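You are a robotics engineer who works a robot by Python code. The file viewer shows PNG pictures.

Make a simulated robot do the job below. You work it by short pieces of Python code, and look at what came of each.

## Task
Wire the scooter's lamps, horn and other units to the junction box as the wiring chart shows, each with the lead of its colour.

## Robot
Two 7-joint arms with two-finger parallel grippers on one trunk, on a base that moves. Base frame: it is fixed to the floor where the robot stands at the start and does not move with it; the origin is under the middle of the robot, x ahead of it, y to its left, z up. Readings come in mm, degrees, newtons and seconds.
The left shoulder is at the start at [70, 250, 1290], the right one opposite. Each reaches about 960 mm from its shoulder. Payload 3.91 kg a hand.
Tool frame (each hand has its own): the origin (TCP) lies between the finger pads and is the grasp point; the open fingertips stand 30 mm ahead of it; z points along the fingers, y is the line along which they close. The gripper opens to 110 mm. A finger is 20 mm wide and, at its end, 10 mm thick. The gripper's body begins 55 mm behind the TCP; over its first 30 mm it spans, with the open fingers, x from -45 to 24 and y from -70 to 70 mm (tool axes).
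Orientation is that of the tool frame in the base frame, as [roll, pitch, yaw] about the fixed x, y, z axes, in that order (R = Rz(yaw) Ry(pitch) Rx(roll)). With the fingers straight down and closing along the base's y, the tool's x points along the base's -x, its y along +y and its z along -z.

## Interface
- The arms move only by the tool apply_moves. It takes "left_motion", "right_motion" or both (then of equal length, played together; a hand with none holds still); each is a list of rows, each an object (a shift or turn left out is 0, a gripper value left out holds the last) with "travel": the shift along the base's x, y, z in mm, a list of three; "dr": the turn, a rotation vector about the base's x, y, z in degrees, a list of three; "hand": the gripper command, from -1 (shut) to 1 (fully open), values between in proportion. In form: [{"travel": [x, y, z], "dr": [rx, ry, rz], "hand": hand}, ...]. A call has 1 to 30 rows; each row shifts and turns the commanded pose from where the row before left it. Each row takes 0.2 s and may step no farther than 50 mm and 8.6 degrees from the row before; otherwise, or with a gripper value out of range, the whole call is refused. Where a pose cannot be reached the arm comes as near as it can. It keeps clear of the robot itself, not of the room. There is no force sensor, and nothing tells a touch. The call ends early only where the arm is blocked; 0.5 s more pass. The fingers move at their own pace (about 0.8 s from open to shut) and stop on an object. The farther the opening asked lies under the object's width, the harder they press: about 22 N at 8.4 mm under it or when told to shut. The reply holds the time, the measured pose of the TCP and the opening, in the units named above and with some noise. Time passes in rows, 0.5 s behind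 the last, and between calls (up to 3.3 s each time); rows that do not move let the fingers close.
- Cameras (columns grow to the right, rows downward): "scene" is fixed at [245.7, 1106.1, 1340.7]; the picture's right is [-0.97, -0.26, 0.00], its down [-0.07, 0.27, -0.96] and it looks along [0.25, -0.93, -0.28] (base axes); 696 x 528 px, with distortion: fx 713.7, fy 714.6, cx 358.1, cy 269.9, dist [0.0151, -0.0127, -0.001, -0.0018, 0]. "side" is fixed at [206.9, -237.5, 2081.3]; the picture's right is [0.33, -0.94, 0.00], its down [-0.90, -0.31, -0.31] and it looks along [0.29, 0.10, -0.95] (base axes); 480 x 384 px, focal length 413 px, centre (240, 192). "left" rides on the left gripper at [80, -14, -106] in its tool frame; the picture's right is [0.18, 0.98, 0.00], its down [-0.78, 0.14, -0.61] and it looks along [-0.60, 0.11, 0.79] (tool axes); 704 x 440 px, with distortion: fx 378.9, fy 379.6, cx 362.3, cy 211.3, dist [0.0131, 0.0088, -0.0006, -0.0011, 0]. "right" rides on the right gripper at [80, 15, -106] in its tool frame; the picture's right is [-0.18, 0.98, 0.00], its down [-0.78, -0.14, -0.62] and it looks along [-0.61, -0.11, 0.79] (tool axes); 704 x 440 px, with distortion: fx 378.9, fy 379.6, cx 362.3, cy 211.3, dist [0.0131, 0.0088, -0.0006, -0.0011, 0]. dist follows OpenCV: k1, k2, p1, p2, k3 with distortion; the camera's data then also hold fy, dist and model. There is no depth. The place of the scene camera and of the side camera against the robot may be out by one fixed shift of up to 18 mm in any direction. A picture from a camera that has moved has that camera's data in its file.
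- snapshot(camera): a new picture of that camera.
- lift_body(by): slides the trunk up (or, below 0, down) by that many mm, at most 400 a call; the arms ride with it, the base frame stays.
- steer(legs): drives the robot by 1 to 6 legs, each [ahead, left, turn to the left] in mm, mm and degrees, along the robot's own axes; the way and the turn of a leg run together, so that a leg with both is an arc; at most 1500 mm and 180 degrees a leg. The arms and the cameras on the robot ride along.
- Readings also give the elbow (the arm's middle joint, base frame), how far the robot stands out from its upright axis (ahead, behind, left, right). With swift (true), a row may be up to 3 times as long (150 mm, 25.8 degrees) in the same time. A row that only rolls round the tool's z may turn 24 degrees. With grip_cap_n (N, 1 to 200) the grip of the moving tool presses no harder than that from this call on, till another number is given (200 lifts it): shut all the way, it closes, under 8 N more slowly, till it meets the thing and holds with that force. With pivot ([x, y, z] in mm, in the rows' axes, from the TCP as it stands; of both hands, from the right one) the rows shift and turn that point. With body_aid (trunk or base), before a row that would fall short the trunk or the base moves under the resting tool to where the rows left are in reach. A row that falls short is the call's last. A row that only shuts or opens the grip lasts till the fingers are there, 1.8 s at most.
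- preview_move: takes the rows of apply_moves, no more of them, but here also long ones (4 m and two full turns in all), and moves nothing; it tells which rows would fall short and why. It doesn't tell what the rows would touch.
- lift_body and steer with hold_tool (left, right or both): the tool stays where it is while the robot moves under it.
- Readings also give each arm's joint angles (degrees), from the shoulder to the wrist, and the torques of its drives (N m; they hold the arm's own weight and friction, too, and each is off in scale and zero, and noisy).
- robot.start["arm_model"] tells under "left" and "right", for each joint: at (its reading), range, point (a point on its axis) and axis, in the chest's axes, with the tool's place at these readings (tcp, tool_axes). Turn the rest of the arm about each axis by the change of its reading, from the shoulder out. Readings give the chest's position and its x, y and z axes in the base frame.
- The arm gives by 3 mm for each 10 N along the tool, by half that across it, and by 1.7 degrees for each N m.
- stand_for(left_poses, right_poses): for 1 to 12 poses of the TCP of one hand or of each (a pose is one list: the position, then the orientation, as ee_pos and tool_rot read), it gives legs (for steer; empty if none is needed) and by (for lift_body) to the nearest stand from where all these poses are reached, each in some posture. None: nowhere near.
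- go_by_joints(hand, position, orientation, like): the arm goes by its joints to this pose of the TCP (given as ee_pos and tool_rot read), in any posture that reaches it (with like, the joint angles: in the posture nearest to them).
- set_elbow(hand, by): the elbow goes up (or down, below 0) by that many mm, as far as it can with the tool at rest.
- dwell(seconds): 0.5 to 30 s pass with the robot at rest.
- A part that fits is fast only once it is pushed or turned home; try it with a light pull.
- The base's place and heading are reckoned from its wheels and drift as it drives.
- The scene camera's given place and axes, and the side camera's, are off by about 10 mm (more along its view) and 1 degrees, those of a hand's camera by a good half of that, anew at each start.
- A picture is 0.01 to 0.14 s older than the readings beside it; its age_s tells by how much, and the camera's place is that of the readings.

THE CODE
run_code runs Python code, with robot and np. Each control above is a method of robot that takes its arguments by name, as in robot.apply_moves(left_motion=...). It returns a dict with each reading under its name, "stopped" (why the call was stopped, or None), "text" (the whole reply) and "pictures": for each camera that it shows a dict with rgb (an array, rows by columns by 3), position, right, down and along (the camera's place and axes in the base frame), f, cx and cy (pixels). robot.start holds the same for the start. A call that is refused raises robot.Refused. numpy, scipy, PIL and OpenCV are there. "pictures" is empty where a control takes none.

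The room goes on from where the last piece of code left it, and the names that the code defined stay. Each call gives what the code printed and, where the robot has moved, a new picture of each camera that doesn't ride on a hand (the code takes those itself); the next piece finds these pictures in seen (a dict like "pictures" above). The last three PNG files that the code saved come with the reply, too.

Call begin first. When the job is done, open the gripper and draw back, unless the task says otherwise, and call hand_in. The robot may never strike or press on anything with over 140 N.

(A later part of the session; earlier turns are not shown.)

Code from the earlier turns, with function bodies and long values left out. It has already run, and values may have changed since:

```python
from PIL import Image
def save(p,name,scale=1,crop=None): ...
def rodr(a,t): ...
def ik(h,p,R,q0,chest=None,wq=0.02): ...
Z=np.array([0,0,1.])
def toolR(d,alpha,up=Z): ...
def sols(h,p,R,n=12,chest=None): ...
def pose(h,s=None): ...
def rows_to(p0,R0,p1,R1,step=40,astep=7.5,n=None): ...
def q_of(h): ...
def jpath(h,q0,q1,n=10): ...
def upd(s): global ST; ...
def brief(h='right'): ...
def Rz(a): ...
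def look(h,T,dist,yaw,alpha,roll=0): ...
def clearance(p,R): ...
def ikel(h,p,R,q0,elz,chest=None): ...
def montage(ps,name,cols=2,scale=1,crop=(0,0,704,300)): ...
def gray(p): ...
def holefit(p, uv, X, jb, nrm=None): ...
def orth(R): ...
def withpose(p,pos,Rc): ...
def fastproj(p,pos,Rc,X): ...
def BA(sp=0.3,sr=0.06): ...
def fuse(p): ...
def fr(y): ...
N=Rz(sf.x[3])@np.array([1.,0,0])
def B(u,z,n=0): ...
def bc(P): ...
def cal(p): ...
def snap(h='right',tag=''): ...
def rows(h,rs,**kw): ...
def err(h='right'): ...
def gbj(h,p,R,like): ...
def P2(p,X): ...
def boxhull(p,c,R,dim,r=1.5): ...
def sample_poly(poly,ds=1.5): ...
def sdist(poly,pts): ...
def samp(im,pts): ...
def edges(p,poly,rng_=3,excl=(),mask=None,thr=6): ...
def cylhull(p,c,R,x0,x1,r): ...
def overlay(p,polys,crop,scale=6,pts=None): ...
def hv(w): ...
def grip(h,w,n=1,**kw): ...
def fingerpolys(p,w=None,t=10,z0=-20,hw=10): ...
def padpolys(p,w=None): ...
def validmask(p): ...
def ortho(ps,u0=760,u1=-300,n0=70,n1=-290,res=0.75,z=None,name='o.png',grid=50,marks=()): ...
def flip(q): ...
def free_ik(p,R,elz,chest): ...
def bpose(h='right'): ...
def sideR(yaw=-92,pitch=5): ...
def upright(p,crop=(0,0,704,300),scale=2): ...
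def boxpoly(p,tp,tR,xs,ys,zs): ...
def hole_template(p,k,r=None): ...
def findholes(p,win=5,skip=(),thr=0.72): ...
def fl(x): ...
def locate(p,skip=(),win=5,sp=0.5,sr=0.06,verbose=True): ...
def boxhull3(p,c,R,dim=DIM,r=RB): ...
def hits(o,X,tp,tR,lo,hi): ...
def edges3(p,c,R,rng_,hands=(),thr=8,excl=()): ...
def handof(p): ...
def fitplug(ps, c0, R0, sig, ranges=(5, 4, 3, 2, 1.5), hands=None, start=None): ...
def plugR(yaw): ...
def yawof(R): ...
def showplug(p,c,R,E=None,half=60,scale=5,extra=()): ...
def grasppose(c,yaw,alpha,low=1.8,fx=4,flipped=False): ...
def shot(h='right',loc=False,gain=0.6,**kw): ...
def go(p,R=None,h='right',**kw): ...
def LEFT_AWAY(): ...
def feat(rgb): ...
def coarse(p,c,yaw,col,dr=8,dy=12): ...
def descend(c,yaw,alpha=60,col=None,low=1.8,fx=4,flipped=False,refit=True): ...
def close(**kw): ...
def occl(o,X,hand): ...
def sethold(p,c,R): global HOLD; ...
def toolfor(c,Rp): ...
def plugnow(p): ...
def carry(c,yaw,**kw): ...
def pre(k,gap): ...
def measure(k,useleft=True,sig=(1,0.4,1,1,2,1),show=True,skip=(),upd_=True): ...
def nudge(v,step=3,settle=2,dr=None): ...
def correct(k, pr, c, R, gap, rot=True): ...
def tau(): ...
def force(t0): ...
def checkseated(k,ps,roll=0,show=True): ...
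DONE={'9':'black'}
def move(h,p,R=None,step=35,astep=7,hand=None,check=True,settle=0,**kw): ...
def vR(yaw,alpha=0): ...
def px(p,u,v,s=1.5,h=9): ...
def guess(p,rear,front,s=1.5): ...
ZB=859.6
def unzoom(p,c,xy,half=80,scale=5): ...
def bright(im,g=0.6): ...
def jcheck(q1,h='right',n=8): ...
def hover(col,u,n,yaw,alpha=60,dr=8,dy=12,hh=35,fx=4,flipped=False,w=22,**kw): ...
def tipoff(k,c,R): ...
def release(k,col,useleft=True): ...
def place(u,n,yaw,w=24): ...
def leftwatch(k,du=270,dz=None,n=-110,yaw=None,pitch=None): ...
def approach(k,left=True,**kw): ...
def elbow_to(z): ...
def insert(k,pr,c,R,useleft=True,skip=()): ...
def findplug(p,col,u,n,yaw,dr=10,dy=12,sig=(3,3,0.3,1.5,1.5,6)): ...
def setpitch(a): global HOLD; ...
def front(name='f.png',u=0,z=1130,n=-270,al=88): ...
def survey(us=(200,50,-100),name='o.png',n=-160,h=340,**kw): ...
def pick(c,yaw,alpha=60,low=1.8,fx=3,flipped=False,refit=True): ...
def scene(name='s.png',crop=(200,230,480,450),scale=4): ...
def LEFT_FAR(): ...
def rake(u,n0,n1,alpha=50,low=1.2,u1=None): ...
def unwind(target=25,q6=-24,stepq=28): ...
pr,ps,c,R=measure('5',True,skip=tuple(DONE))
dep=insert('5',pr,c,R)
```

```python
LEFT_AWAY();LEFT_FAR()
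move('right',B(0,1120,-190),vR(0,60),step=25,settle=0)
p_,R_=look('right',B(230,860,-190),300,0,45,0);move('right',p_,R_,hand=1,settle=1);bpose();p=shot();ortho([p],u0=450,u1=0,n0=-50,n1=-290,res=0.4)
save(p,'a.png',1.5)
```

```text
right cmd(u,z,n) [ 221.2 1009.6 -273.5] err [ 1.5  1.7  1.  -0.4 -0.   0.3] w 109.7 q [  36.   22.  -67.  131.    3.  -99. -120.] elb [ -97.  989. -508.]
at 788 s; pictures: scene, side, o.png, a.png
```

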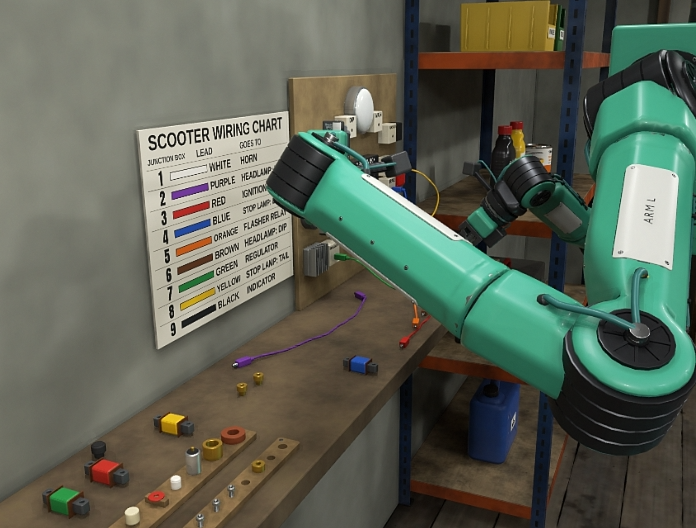

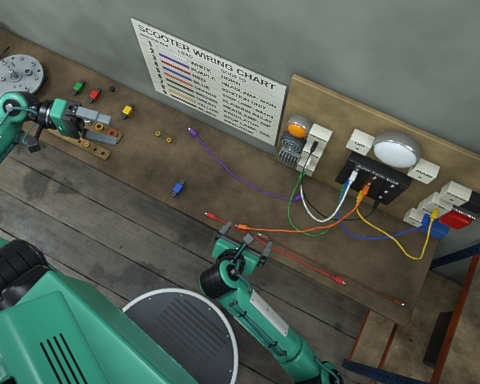

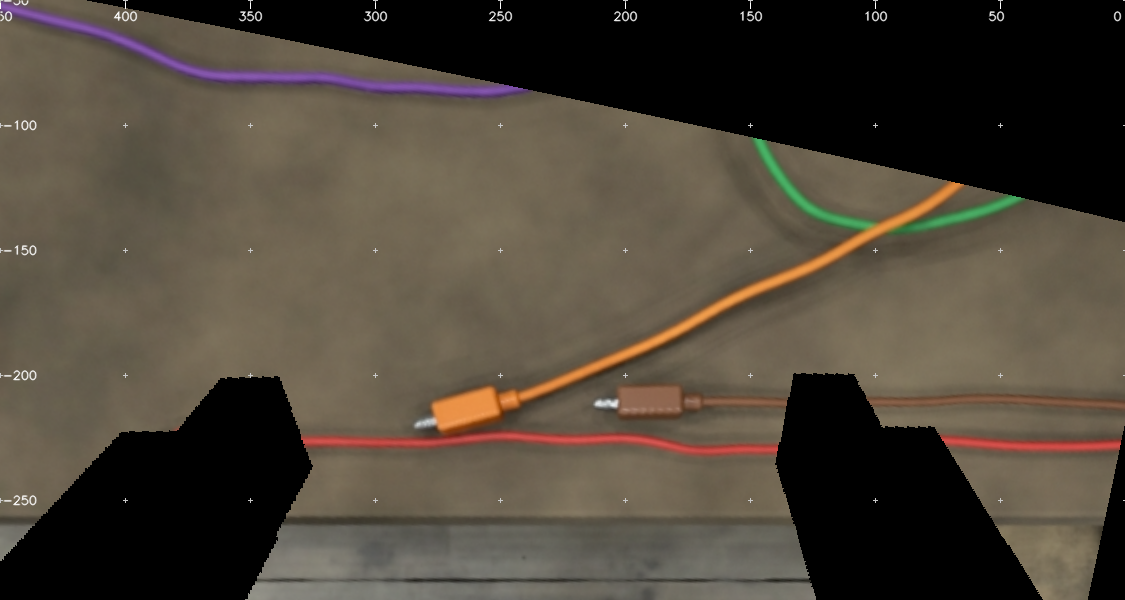

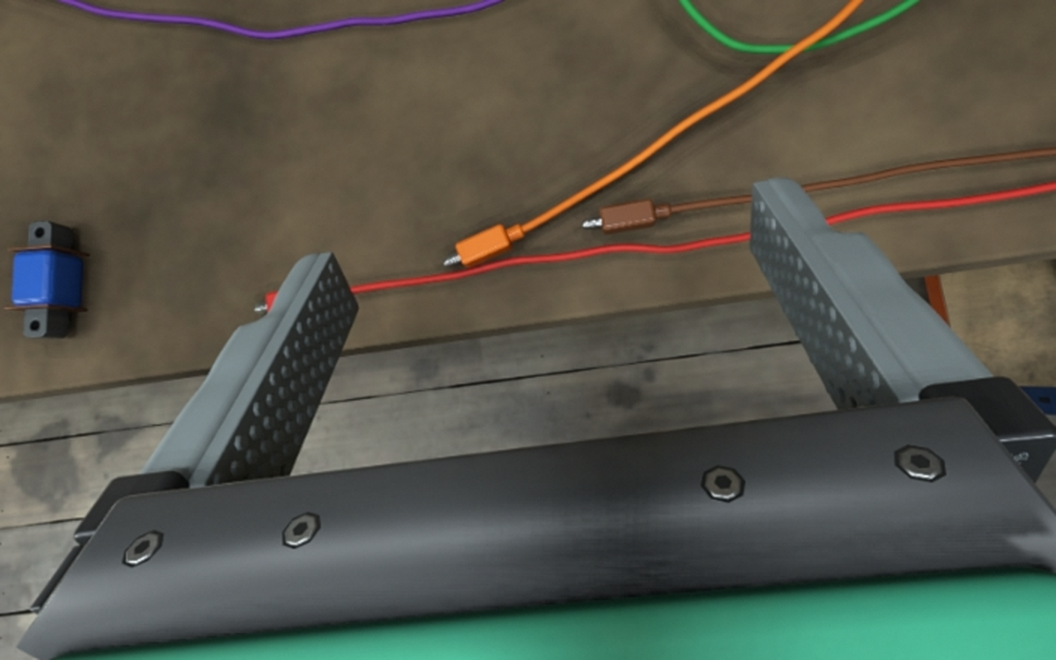

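```python
move('right',B(264,980,-215),vR(-40,10),hand=hv(22),settle=0);bpose()
c,yaw=hover('orange',264,-214,103,alpha=0,fx=0,flipped=True);print(bc(c),yaw)
```

```text
right cmd(u,z,n) [ 264.  980. -215.] err [ 1.2  1.1  0.9 -0.6  0.2  0.6] w 22.3 q [  48.    7.  -63.  101.   39. -115.  -82.] elb [ -10. 1036. -416.]
right cmd(u,z,n) [ 261.5  924.  -214.2] err [ 0.3  3.3  1.1 -0.1  0.1  0.4] w 22.3 q [  50.   11.  -68.   95.   51. -103.  -44.] elb [ -42. 1046. -415.]
plug [ 264.5  865.7 -214.9] yaw 105.4 d [-3.6  2.   0.1  1.1 -0.6 -1.6] (107, 0.11, 0.98)
[ 264.48  865.69 -214.91] 105.43644309439017
at 793 s; pictures: scene, side, b.png
```

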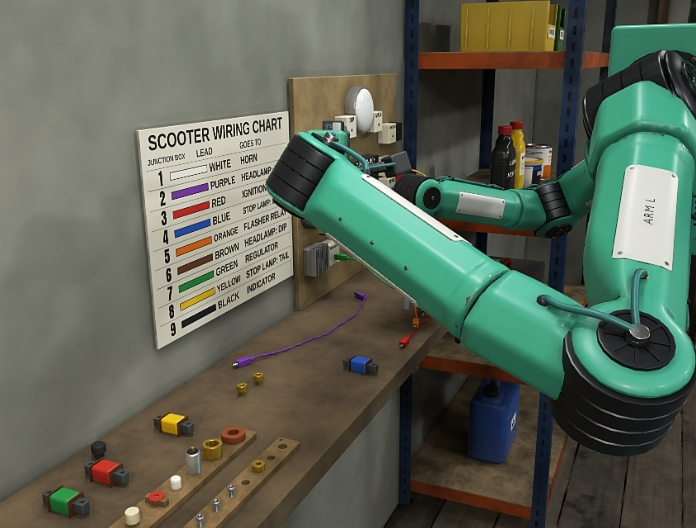

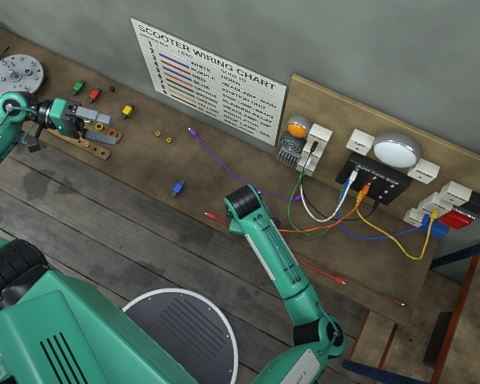

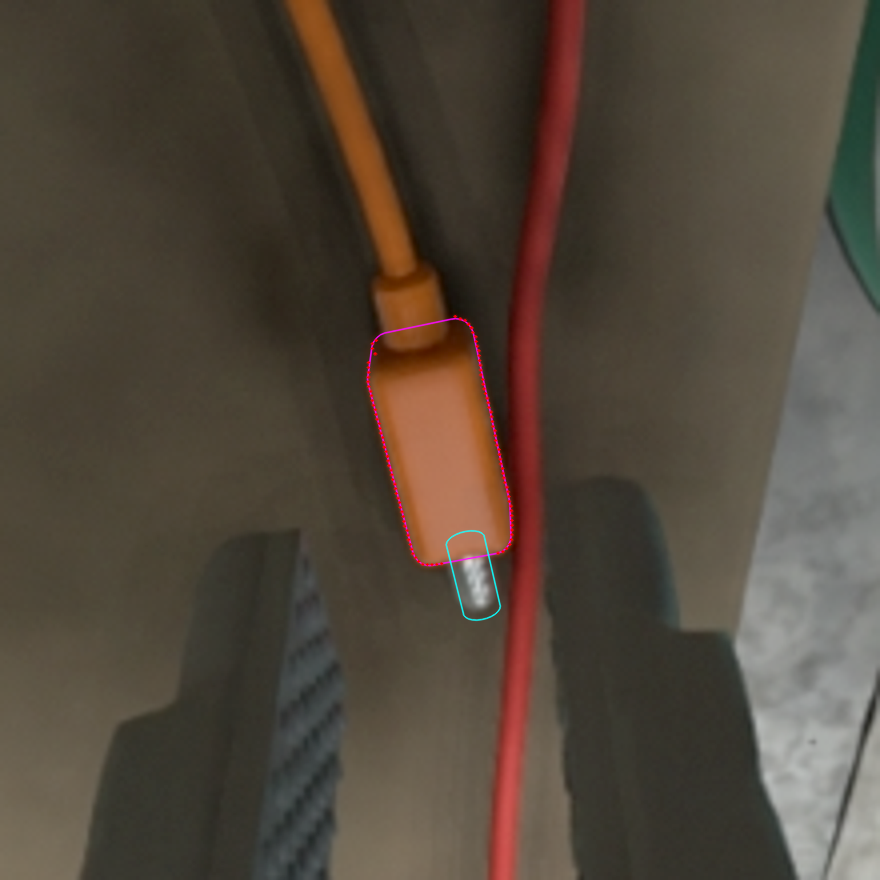

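```python
c,yaw=pick(c,yaw,alpha=0,low=5.3,fx=0,flipped=True)
b=bc(c);carry(B(b[0]-2,ZB+28,b[2]+6),yaw,step=10,settle=0)
carry(B(250,ZB+28,-170),65,step=12,astep=5,settle=0)
carry(B(245,ZB+24,-150),28,step=12,astep=5,settle=1);bpose()
p=place(245,-150,28)
```

```text
refit [ 0.4  0.3  0.1  1.5 -1.4  0.2] (114, 0.14, 0.96)
at grasp: off [ 1.9 -0.4  1.5]
width 11.0
in hand [-1.1 -0.1  0.3 -0.3 -0.2  0.9] (71, 0.24, 0.77)
hold [ 0.18  0.46 28.89] pitch -179.6
right cmd(u,z,n) [ 241.3  908.8 -150.6] err [ 1.5  2.8  2.2 -0.1  0.2  0.7] w 11.0 q [  44.    4.  -53.   82.   38. -107.   14.] elb [  11. 1014. -424.]
at 804 s; pictures: scene, side, b.png, a.png
```

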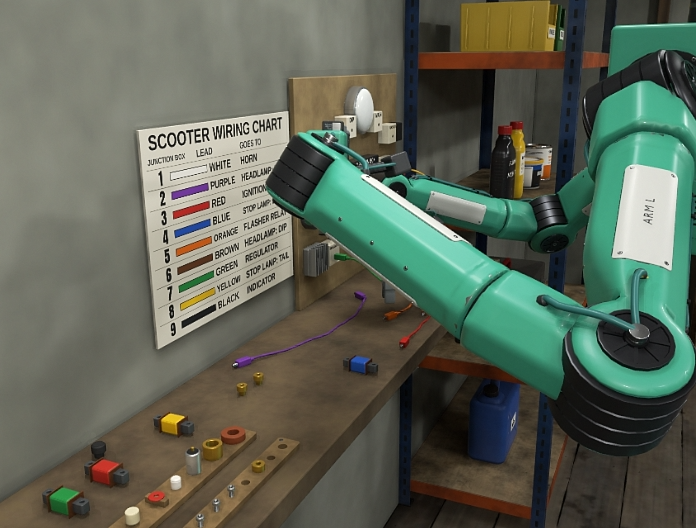

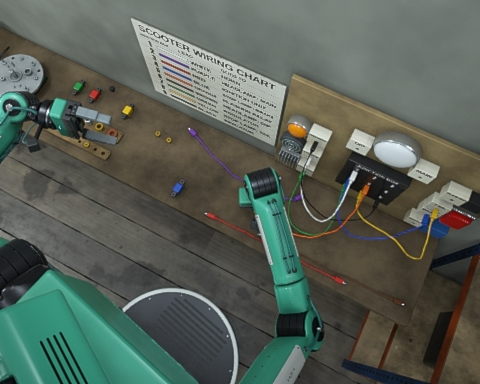

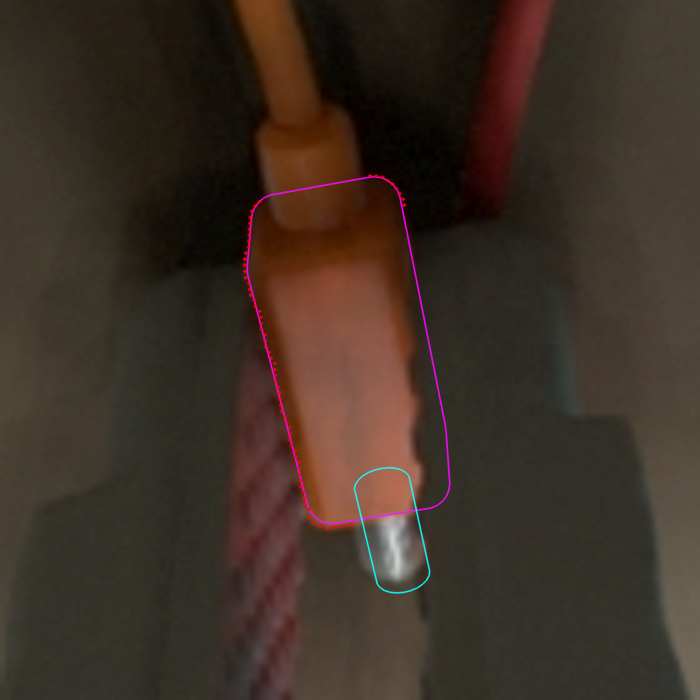

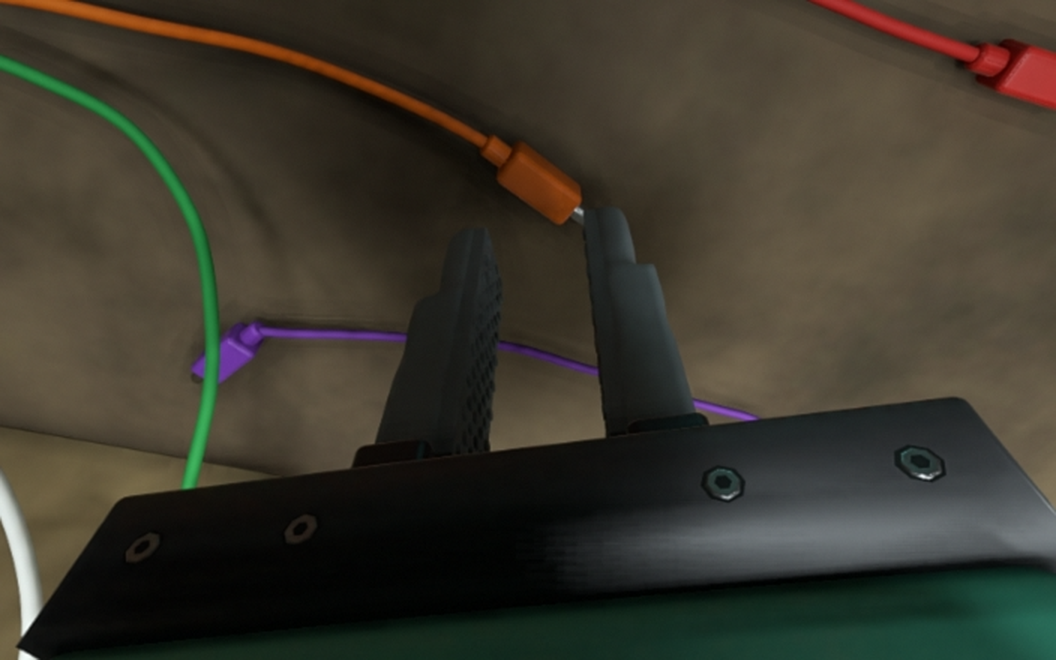

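```python
c,Rp,E=findplug(p,'orange',245,-152,68,12,20);b=bc(c);y0=yawof(Rp)
move('right',B(260,990,-200),vR(-80,0),hand=hv(30),settle=0)
move('right',B(250,980,-200),vR(10,45),settle=0);bpose()
g,R=grasppose(c,max(y0-17,40),60,1.5,3);go(g+Z*35-15*(Rz(50)@N),R,settle=1);bpose()
p=shot(gain=0.7);c,Rp,E=findplug(p,'orange',b[0],b[2],y0,6,8);save(bright(showplug(p,c,Rp,E,half=110,scale=4),0.75),'b.png');scene()
```

```text
plug [ 243.2  865.7 -152.6] yaw 70.2 d [0.8 0.  0.1 2.  0.1 2.2] (110, 0.12, 0.99)
right cmd(u,z,n) [ 250.  980. -200.] err [ 0.5  1.6  0.5 -0.8 -0.   0.4] w 30.2 q [  76.   22. -106.  117.   23.  -73.  -92.] elb [-127. 1200. -370.]
right cmd(u,z,n) [ 210.5  916.7 -178.7] err [ 1.7  3.   2.1 -0.2 -0.4  0.1] w 30.2 q [  72.   36. -112.  104.   -2.  -10. -107.] elb [-204. 1188. -443.]
plug [ 242.6  865.5 -155.4] yaw 69.7 d [ 3.5  0.2 -0.1 -1.6  0.7 -0.5] (95, 0.15, 0.94)
at 812 s; pictures: scene, side, b.png, s.png
```

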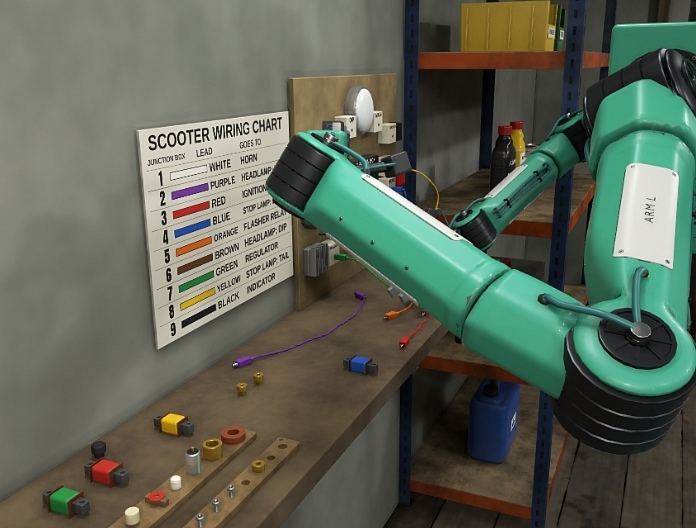

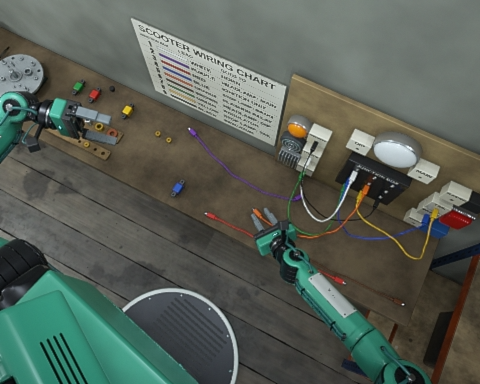

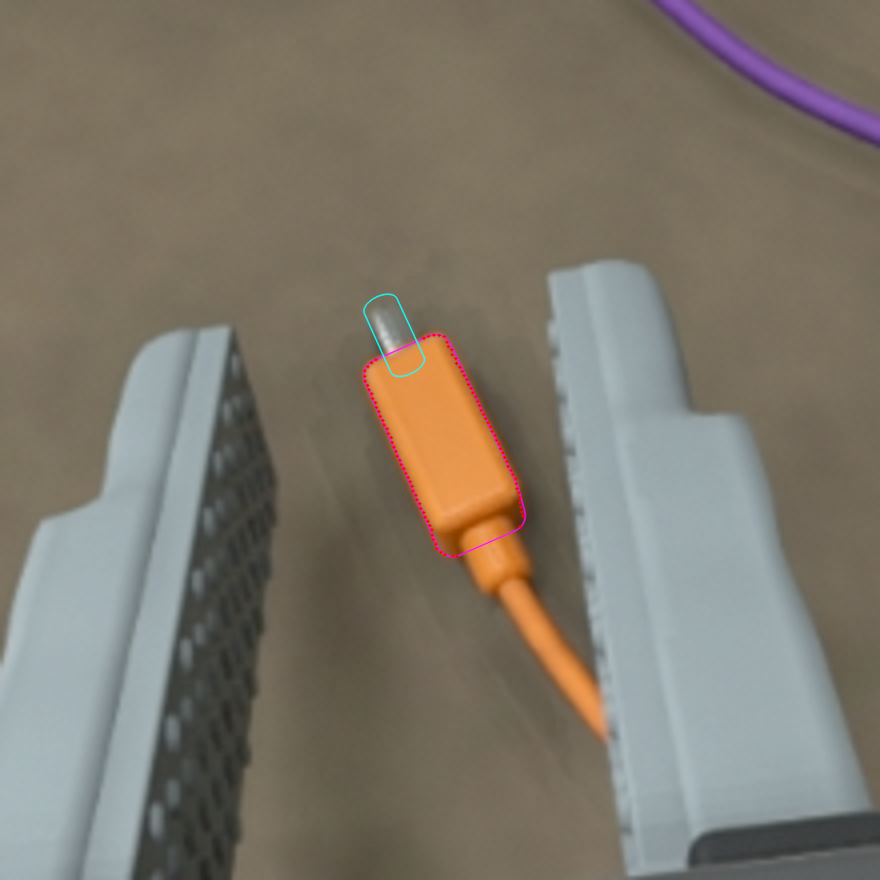

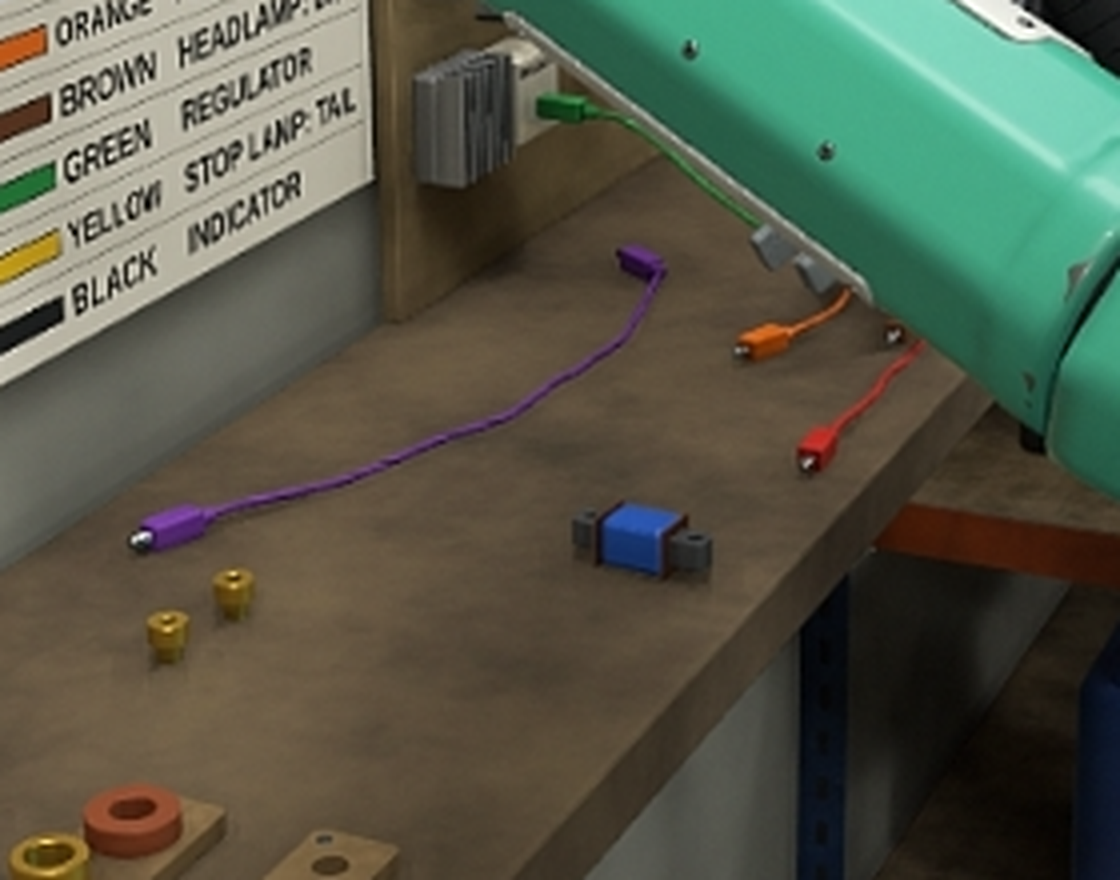

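```python
c,yaw=pick(c,53,refit=False)
b=bc(c);carry(B(b[0]-5,ZB+50,b[2]-10),45,step=12,settle=0)
carry(B(225,1000,-175),20,step=18,astep=5,settle=0);bpose()
carry(B(190,1130,-170),0,step=20,astep=5,settle=1);elbow_to(1100)
carry(B(60,1220,-160),0,step=20,astep=5,settle=1);elbow_to(1100)
s=snap('side');save(s,'a.png',4,(170,130,450,310))
```

```text
at grasp: off [-0.3 -0.6  1.2]
width 10.8
in hand [ 1.3  0.   0.1  0.  -0.1  1. ] (46, 0.29, 0.87)
hold [-5.67  0.44 30.99] pitch 60.0
right cmd(u,z,n) [ 214.8 1018.1 -199.8] err [ 2.4  3.4  3.6 -0.7 -0.3  0.6] w 10.8 q [  72.   35. -101.  124.    4.  -60.  -98.] elb [-196. 1177. -434.]
right cmd(u,z,n) [ 188.  1148.1 -196.1] err [ 2.9  4.9  3.1 -0.6  0.2  0.3] w 10.8 q [  58.   26.  -66.  130.   12.  -95. -115.] elb [-143. 1106. -430.]
ELBOW NEAR POST [-234.24 1169.6  -491.86]
right cmd(u,z,n) [  58.  1238.1 -186.1] err [ 3.   3.6  3.6 -0.6  0.2  0.1] w 10.7 q [  52.   34.  -36.  131.   29.  -94. -136.] elb [-190. 1096. -478.]
at 824 s; pictures: scene, side, b.png, a.png
```

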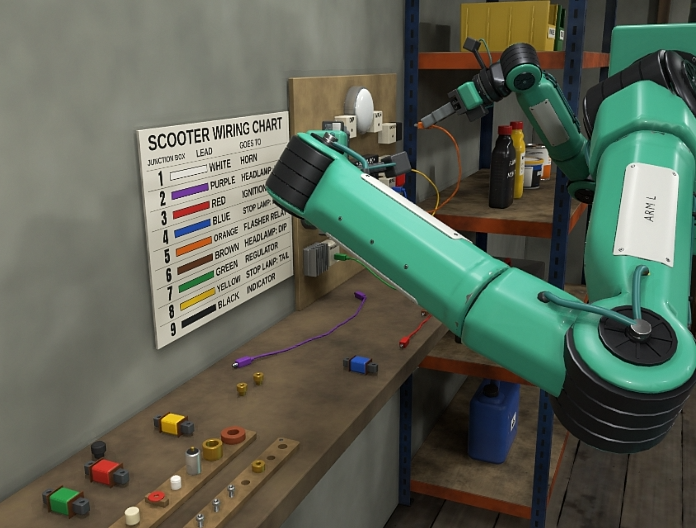

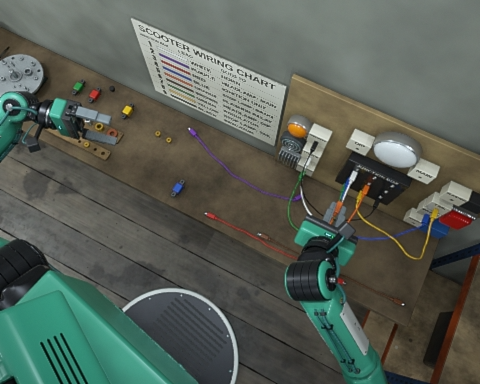

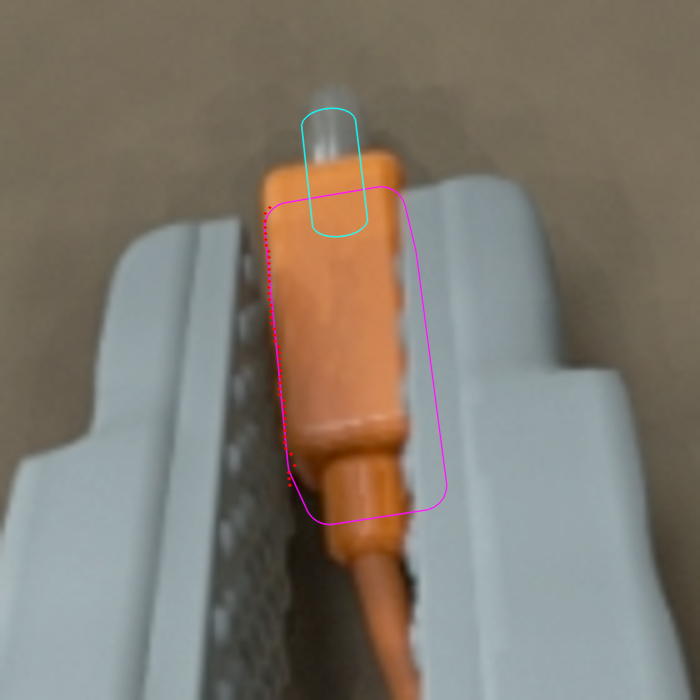

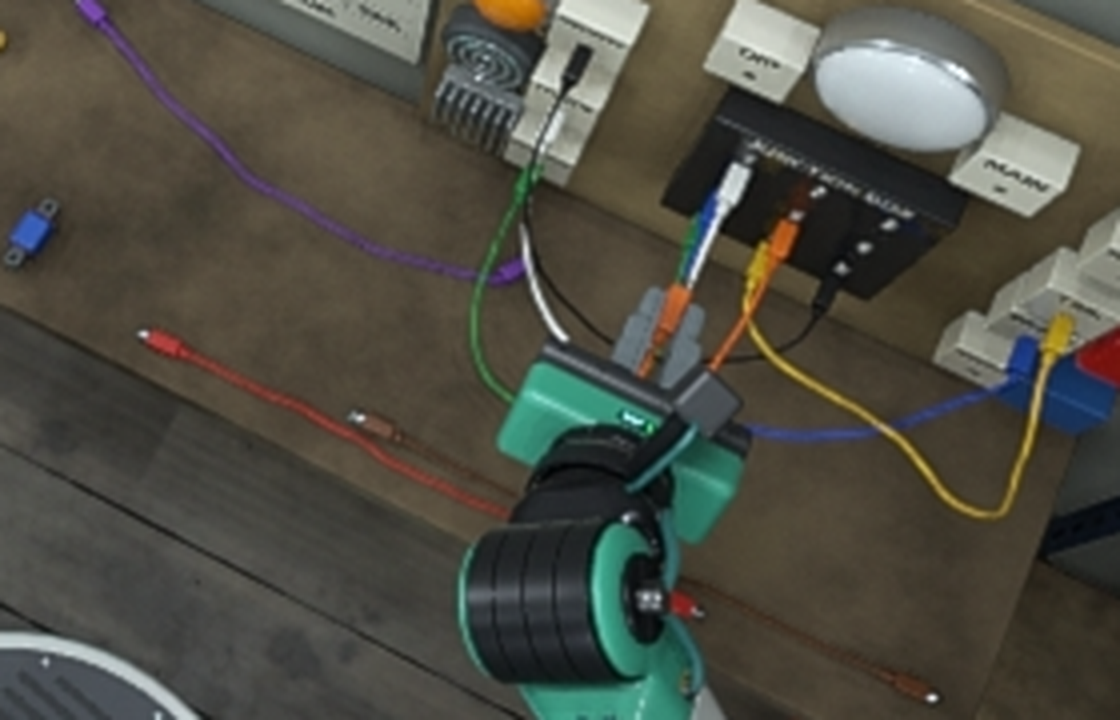

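```python
def refit_hand(shifts=(0,2,4,-2,-4)):
    p=shot(gain=0.3);c0,R0=plugnow(p);best=None
    for s_ in shifts:
        c2,R2,d,E,st=fitplug([p],c0+R0[:,0]*s_,R0,(2,0.4,0.5,0.7,1,1),(3.5,2.5,2,1.5),hands=[handof(p)]);print(s_,d.round(1),st)
        if best is None or st[0]*st[2]>best[0]: best=(st[0]*st[2],c2,R2,E)
    _,c2,R2,E=best;sethold(p,c2,R2);save(bright(showplug(p,c2,R2,E[0],half=70),0.75),'b.png')
refit_hand()
elbow_to(1040)
carry(B(-60,1220,-150),0,step=20,astep=5,settle=1);elbow_to(1040)
carry(B(-170,1200,-100),0,step=20,astep=5,settle=1);bpose()
LEFT_AWAY()
pr,ps,c,R=approach('flash',dz=20,n=-130)
```

```text
0 [-0.2  0.1  0.1  0.  -0.4  0.9] (47, 0.25, 0.7)
2 [ 1.2  0.1  0.3 -0.  -0.6  0.6] (65, 0.21, 0.82)
4 [-0.7  0.1  0.2 -0.1 -0.6  0.6] (65, 0.22, 0.82)
-2 [ 0.7  0.1  0.1  0.  -0.4  1. ] (46, 0.33, 0.67)
-4 [-0.4  0.1  0.1  0.  -0.3  0. ] (45, 0.29, 0.8)
hold [-3.79  0.48 33.6 ] pitch 59.4
right cmd(u,z,n) [  58.  1238.1 -186.1] err [ 3.3  5.4  3.  -0.5  0.2  0.2] w 10.7 q [  45.   24.  -27.  131.   23. -100. -148.] elb [-133. 1046. -471.]
right cmd(u,z,n) [ -62.5 1237.9 -179.1] err [ 4.   4.2  3.4 -0.7  0.2  0.4] w 10.7 q [  38.   34.  -11.  126.   36.  -91. -160.] elb [-181. 1043. -529.]
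right cmd(u,z,n) [-172.5 1217.9 -129.1] err [ 0.9  3.5  0.6 -0.8  0.1  0.2] w 10.7 q [  40.   50.  -17.  109.   49.  -69. -163.] elb [-253. 1107. -588.]
right cmd(u,z,n) [-172.5 1191.6  -74.1] err [-0.5  2.7  1.1 -0.7  0.   0.5] w 10.7 q [  46.   48.  -26.  100.   47.  -63. -164.] elb [-247. 1116. -555.]
locate {'flash': 0.03, 'main': 0.02} shift [ 0.56  0.03 -0.02  0.    0.   -0.01]
left cmd(u,z,n) [ 290.  1193.7 -130. ] err [-0.8 -1.9 -0.6  0.2  0.1  0.1] w 109.8 q [  41.   34.  -33.  104.  -66.   54. -141.] elb [ 732. 1050. -326.]
flash: tip off u -0.43 z 0.21 n -6.54 | yaw 0.7 pitch 0.2 | d [-0.4 -0.   0.3  0.3 -0.2  0.5] (73, 0.18, 0.9) [56, 17] holes [2, 3]
at 837 s; pictures: scene, side, b.png, m.png, a.png
```

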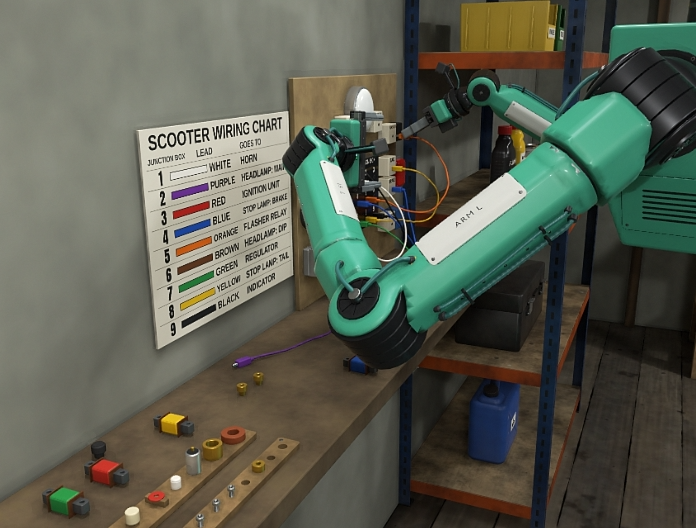

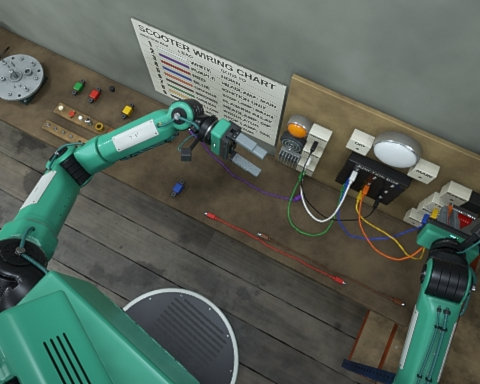

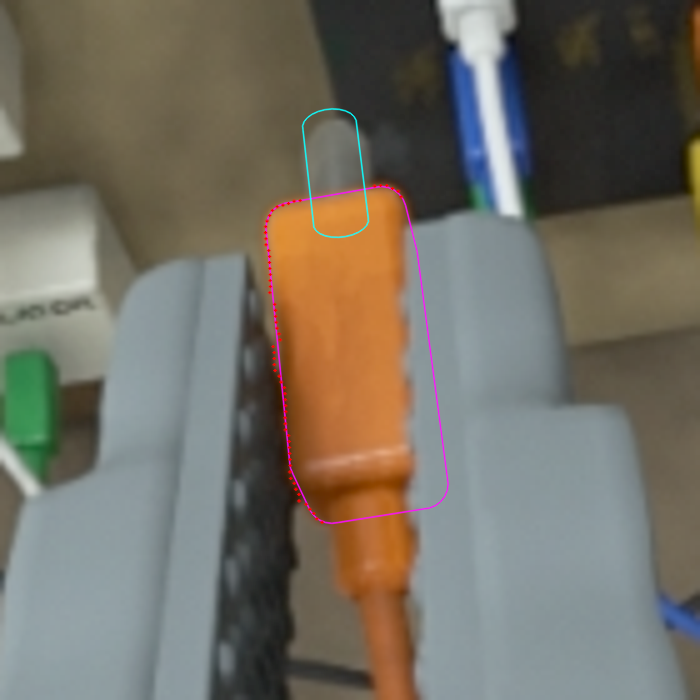

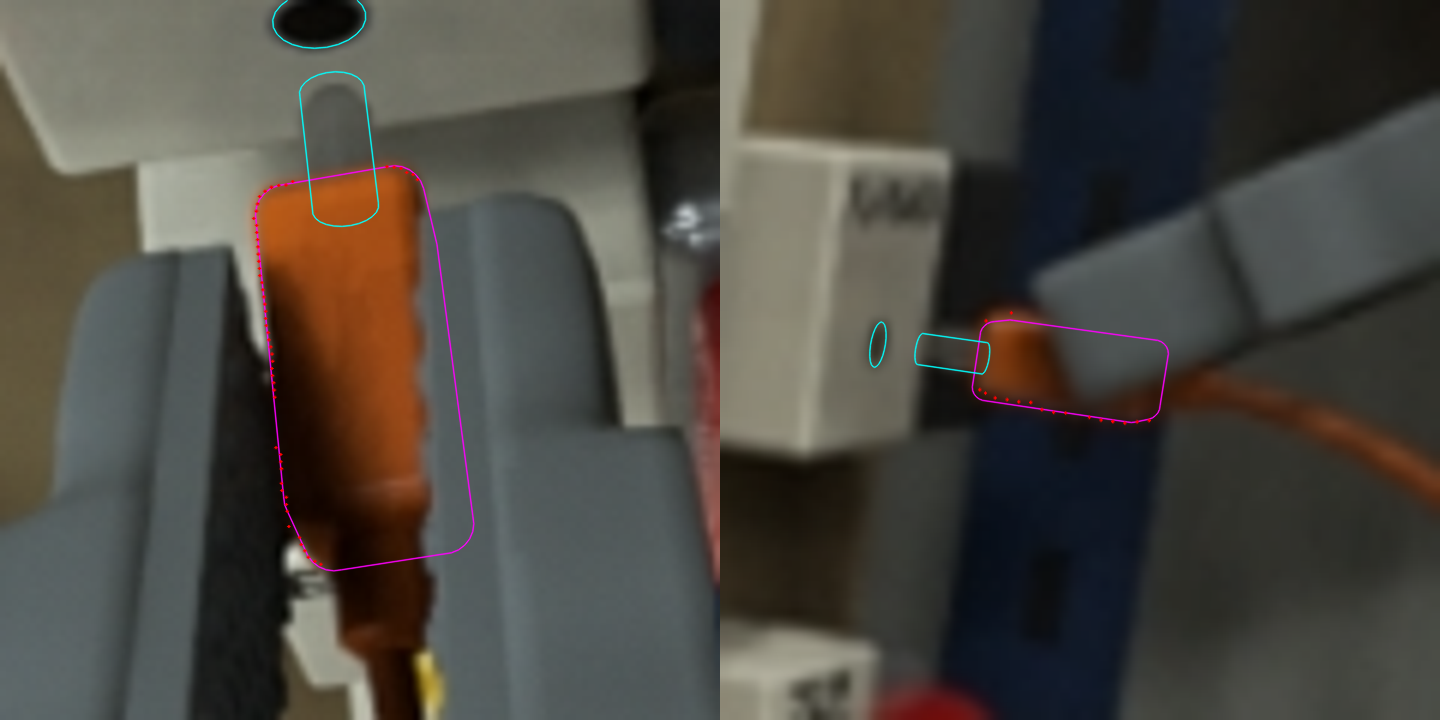

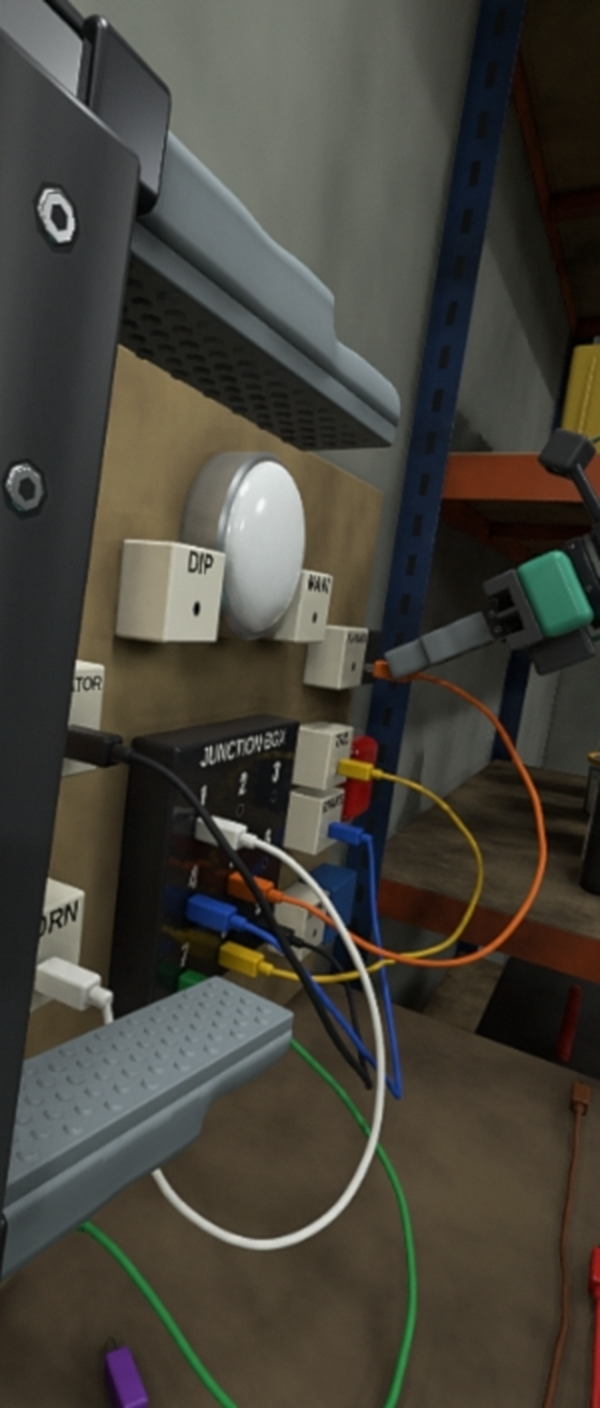

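```python
dep=insert('flash',pr,c,R);print('depth',dep)
Image.open('m.png').save('b.png')
if dep>8.8: release('flash','orange')
```

```text
hold [-3.74  0.65 33.15] pitch 59.2
flash: tip off u 0.75 z 0.27 n -3.86 | yaw 0.8 pitch 0.3 | d [ 0.  -0.  -0.1  0.2 -0.2  0.6] (81, 0.21, 0.89) [62, 19] holes [2, 3]
flash: tip off u -0.10 z 0.05 n -2.75 | yaw 0.7 pitch 0.4 | d [-0.1 -0.1  0.1  0.2 -0.2  0.5] (80, 0.21, 0.9) [61, 19] holes [2, 3]
flash: tip off u -0.16 z -0.92 n 3.53 | yaw 0.8 pitch -0.1 | d [ 0.1  0.  -0.3  0.1 -0.2  0.4] (81, 0.25, 0.8) [61, 20] holes [1, 3]
   F [-0.9  0.7  6.7]
flash: tip off u -0.27 z -0.84 n 9.99 | yaw 0.9 pitch -0.4 | d [-0.  -0.  -0.1  0.3 -0.1  0.8] (78, 0.16, 0.87) [59, 19] holes [1, 3]
   F [ 0.   2.4 11.3]
move err right [ 4.5  2.5  0.1 -0.7  0.   0.4]
flash: tip off u 0.17 z -1.05 n 10.23 | yaw 1.0 pitch 0.2 | d [-0.  -0.  -0.1  0.2 -0.1  0.6] (79, 0.18, 0.86) [60, 19] holes [1, 3]
   pull F [-0.1  0.5 -2.2]
flash: tip off u -0.46 z -0.98 n 9.93 | yaw 0.7 pitch -0.3 | d [ 0.1  0.1 -0.3  0.   0.   0.4] (78, 0.18, 0.78) [58, 20] holes [1, 3]
   F [-0.5  1.3  7.9]
depth 9.956076478394017
flash seat gap -0.60 d [ 0.6  0.1 -0.5  1.8  2.1  1. ] (119, 0.17, 0.87)
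at 848 s; pictures: scene, side, b.png, a.png, m.png
```

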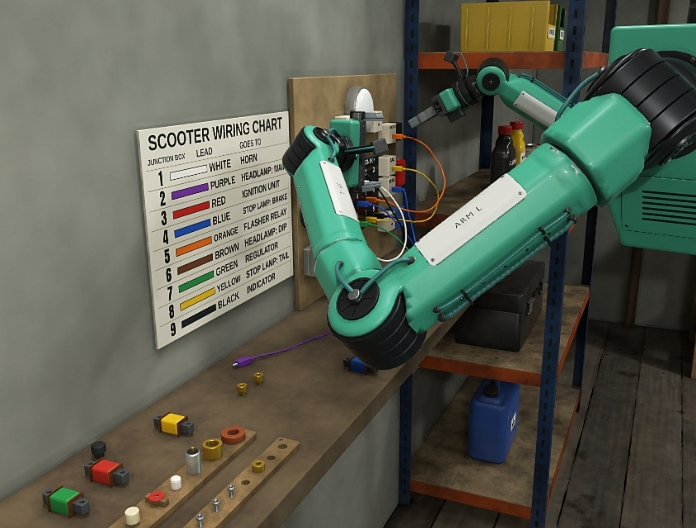

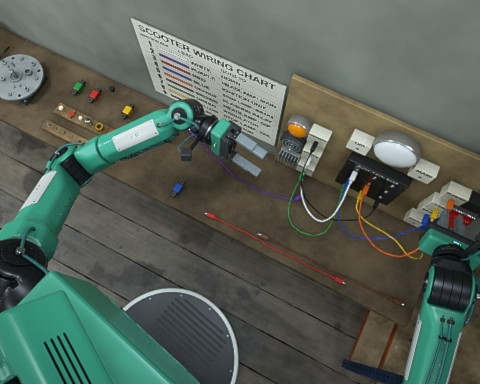

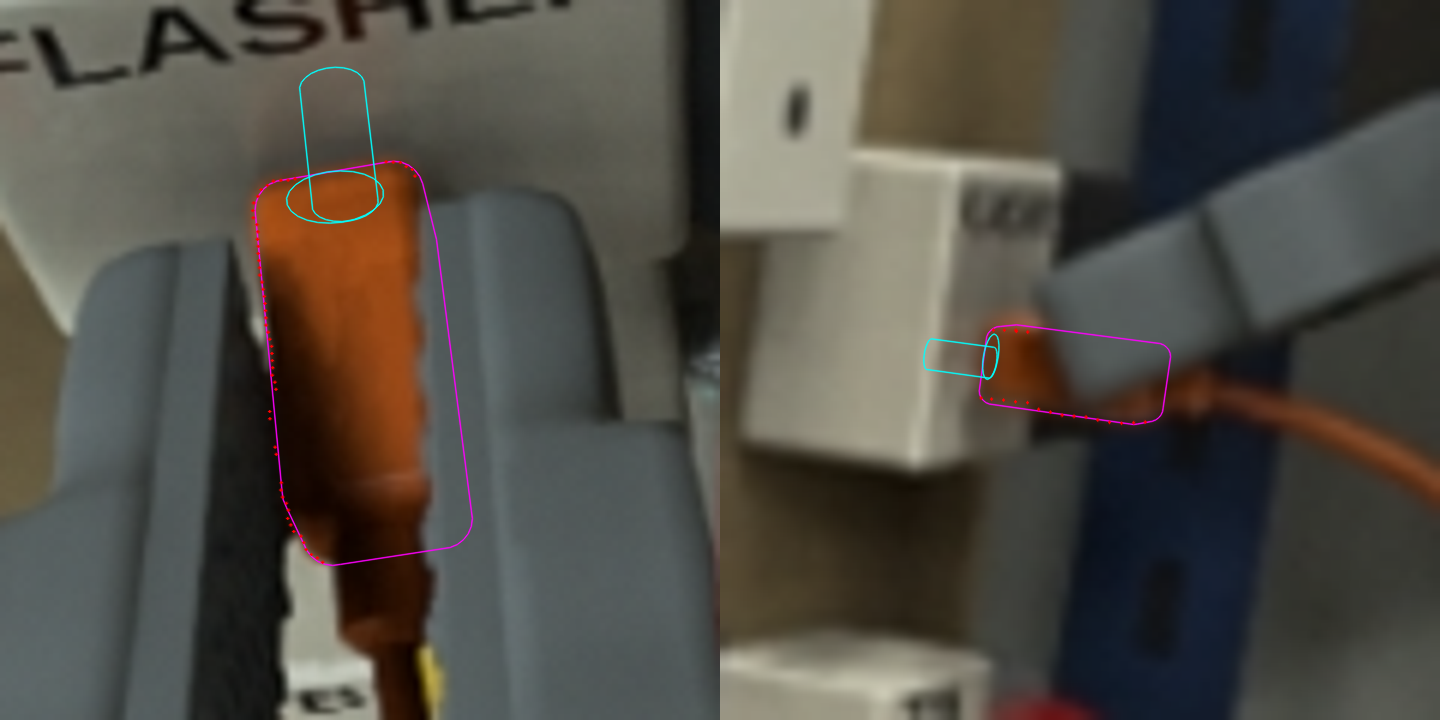

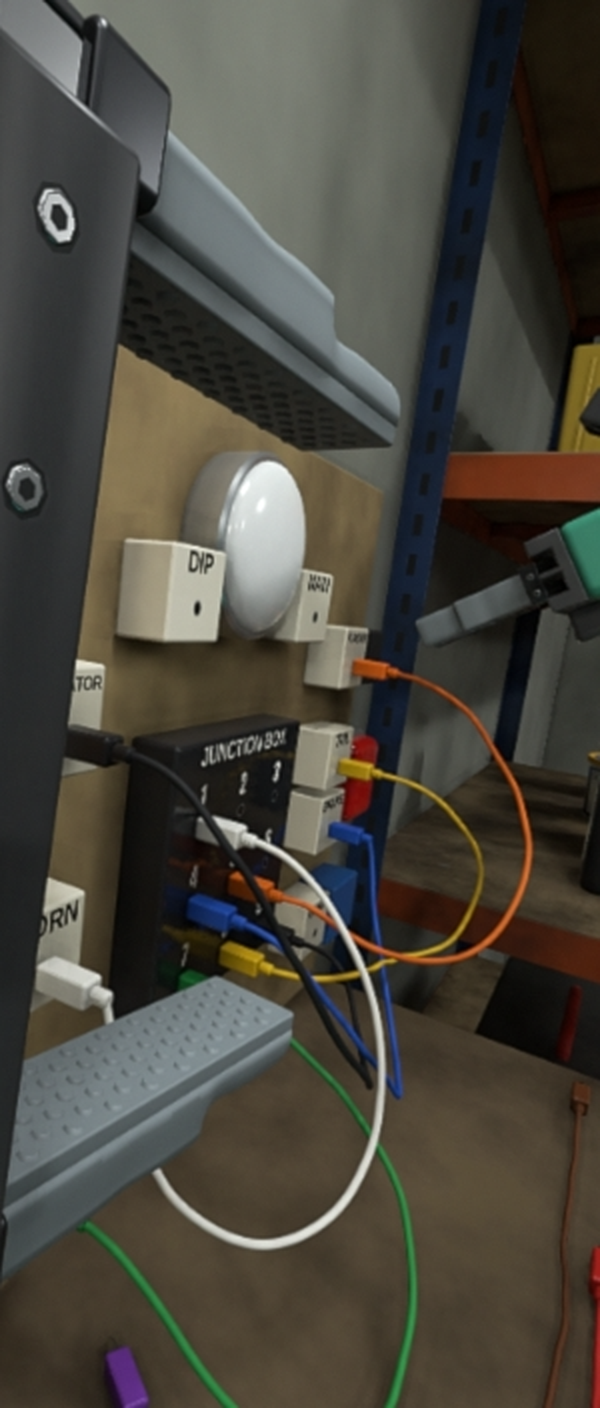

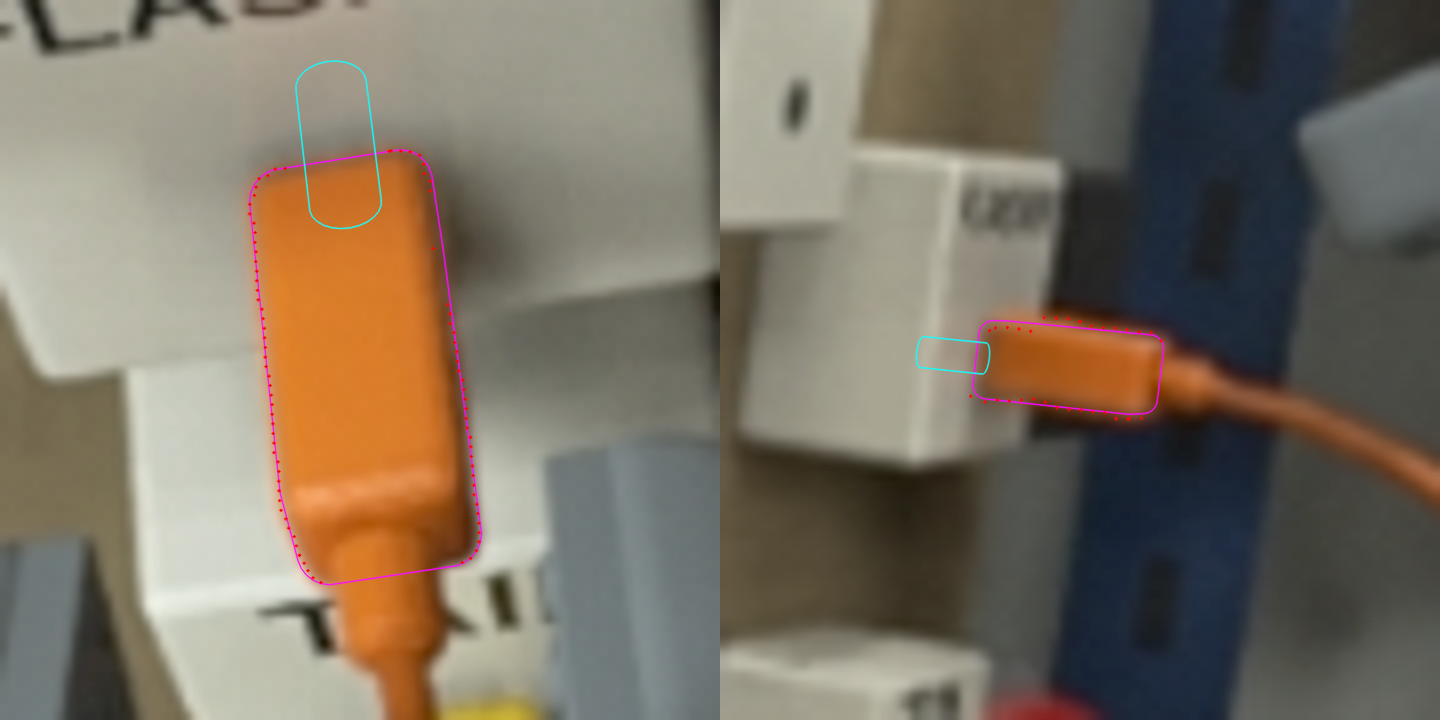

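```python
LEFT_AWAY();LEFT_FAR()
move('right',B(-150,1250,-130),vR(0,60),step=25,settle=0);elbow_to(1050)
move('right',B(60,1250,-190),vR(0,55),step=30,settle=0);bpose()
move('right',B(250,1130,-230),vR(0,45),step=30,settle=0);bpose()
move('right',B(240,980,-215),vR(-45,10),hand=hv(22),settle=0);bpose()
c,yaw=hover('brown',190,-211,90,alpha=0,fx=0,flipped=True);print(bc(c),yaw)
```

```text
right cmd(u,z,n) [-150. 1250. -130.] err [ 2.5  4.   2.4 -0.9 -0.1  0.3] w 21.1 q [  42.   36.   -6.  111.   41.  -84. -171.] elb [-194. 1059. -524.]
right cmd(u,z,n) [  60. 1250. -190.] err [ 2.1  0.5  2.3 -0.5  0.1  0. ] w 21.1 q [  54.   31.  -34.  130.   34. -102. -138.] elb [-175. 1105. -459.]
right cmd(u,z,n) [ 250. 1130. -230.] err [ 1.4  4.1  1.9 -0.8 -0.1  0.2] w 21.1 q [  50.   11.  -59.  127.   15. -113. -122.] elb [ -39. 1046. -412.]
right cmd(u,z,n) [ 240.  980. -215.] err [-0.4  2.1  0.8 -0.1  0.5  0.7] w 21.8 q [  54.   12.  -68.  102.   47. -112.  -73.] elb [ -52. 1069. -401.]
right cmd(u,z,n) [ 187.1  925.4 -212.3] err [ 1.4  2.4  0.3 -0.2  0.3  0.8] w 21.8 q [  53.   21.  -70.   99.   56. -100.  -34.] elb [-109. 1071. -427.]
plug [ 191.8  865.7 -210.6] yaw 90.8 d [ 0.4  0.4  0.1  2.2 -0.3  0.8] (96, 0.16, 0.9)
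[ 191.81  865.73 -210.59] 90.80623478262316
at 864 s; pictures: scene, side, b.png
```

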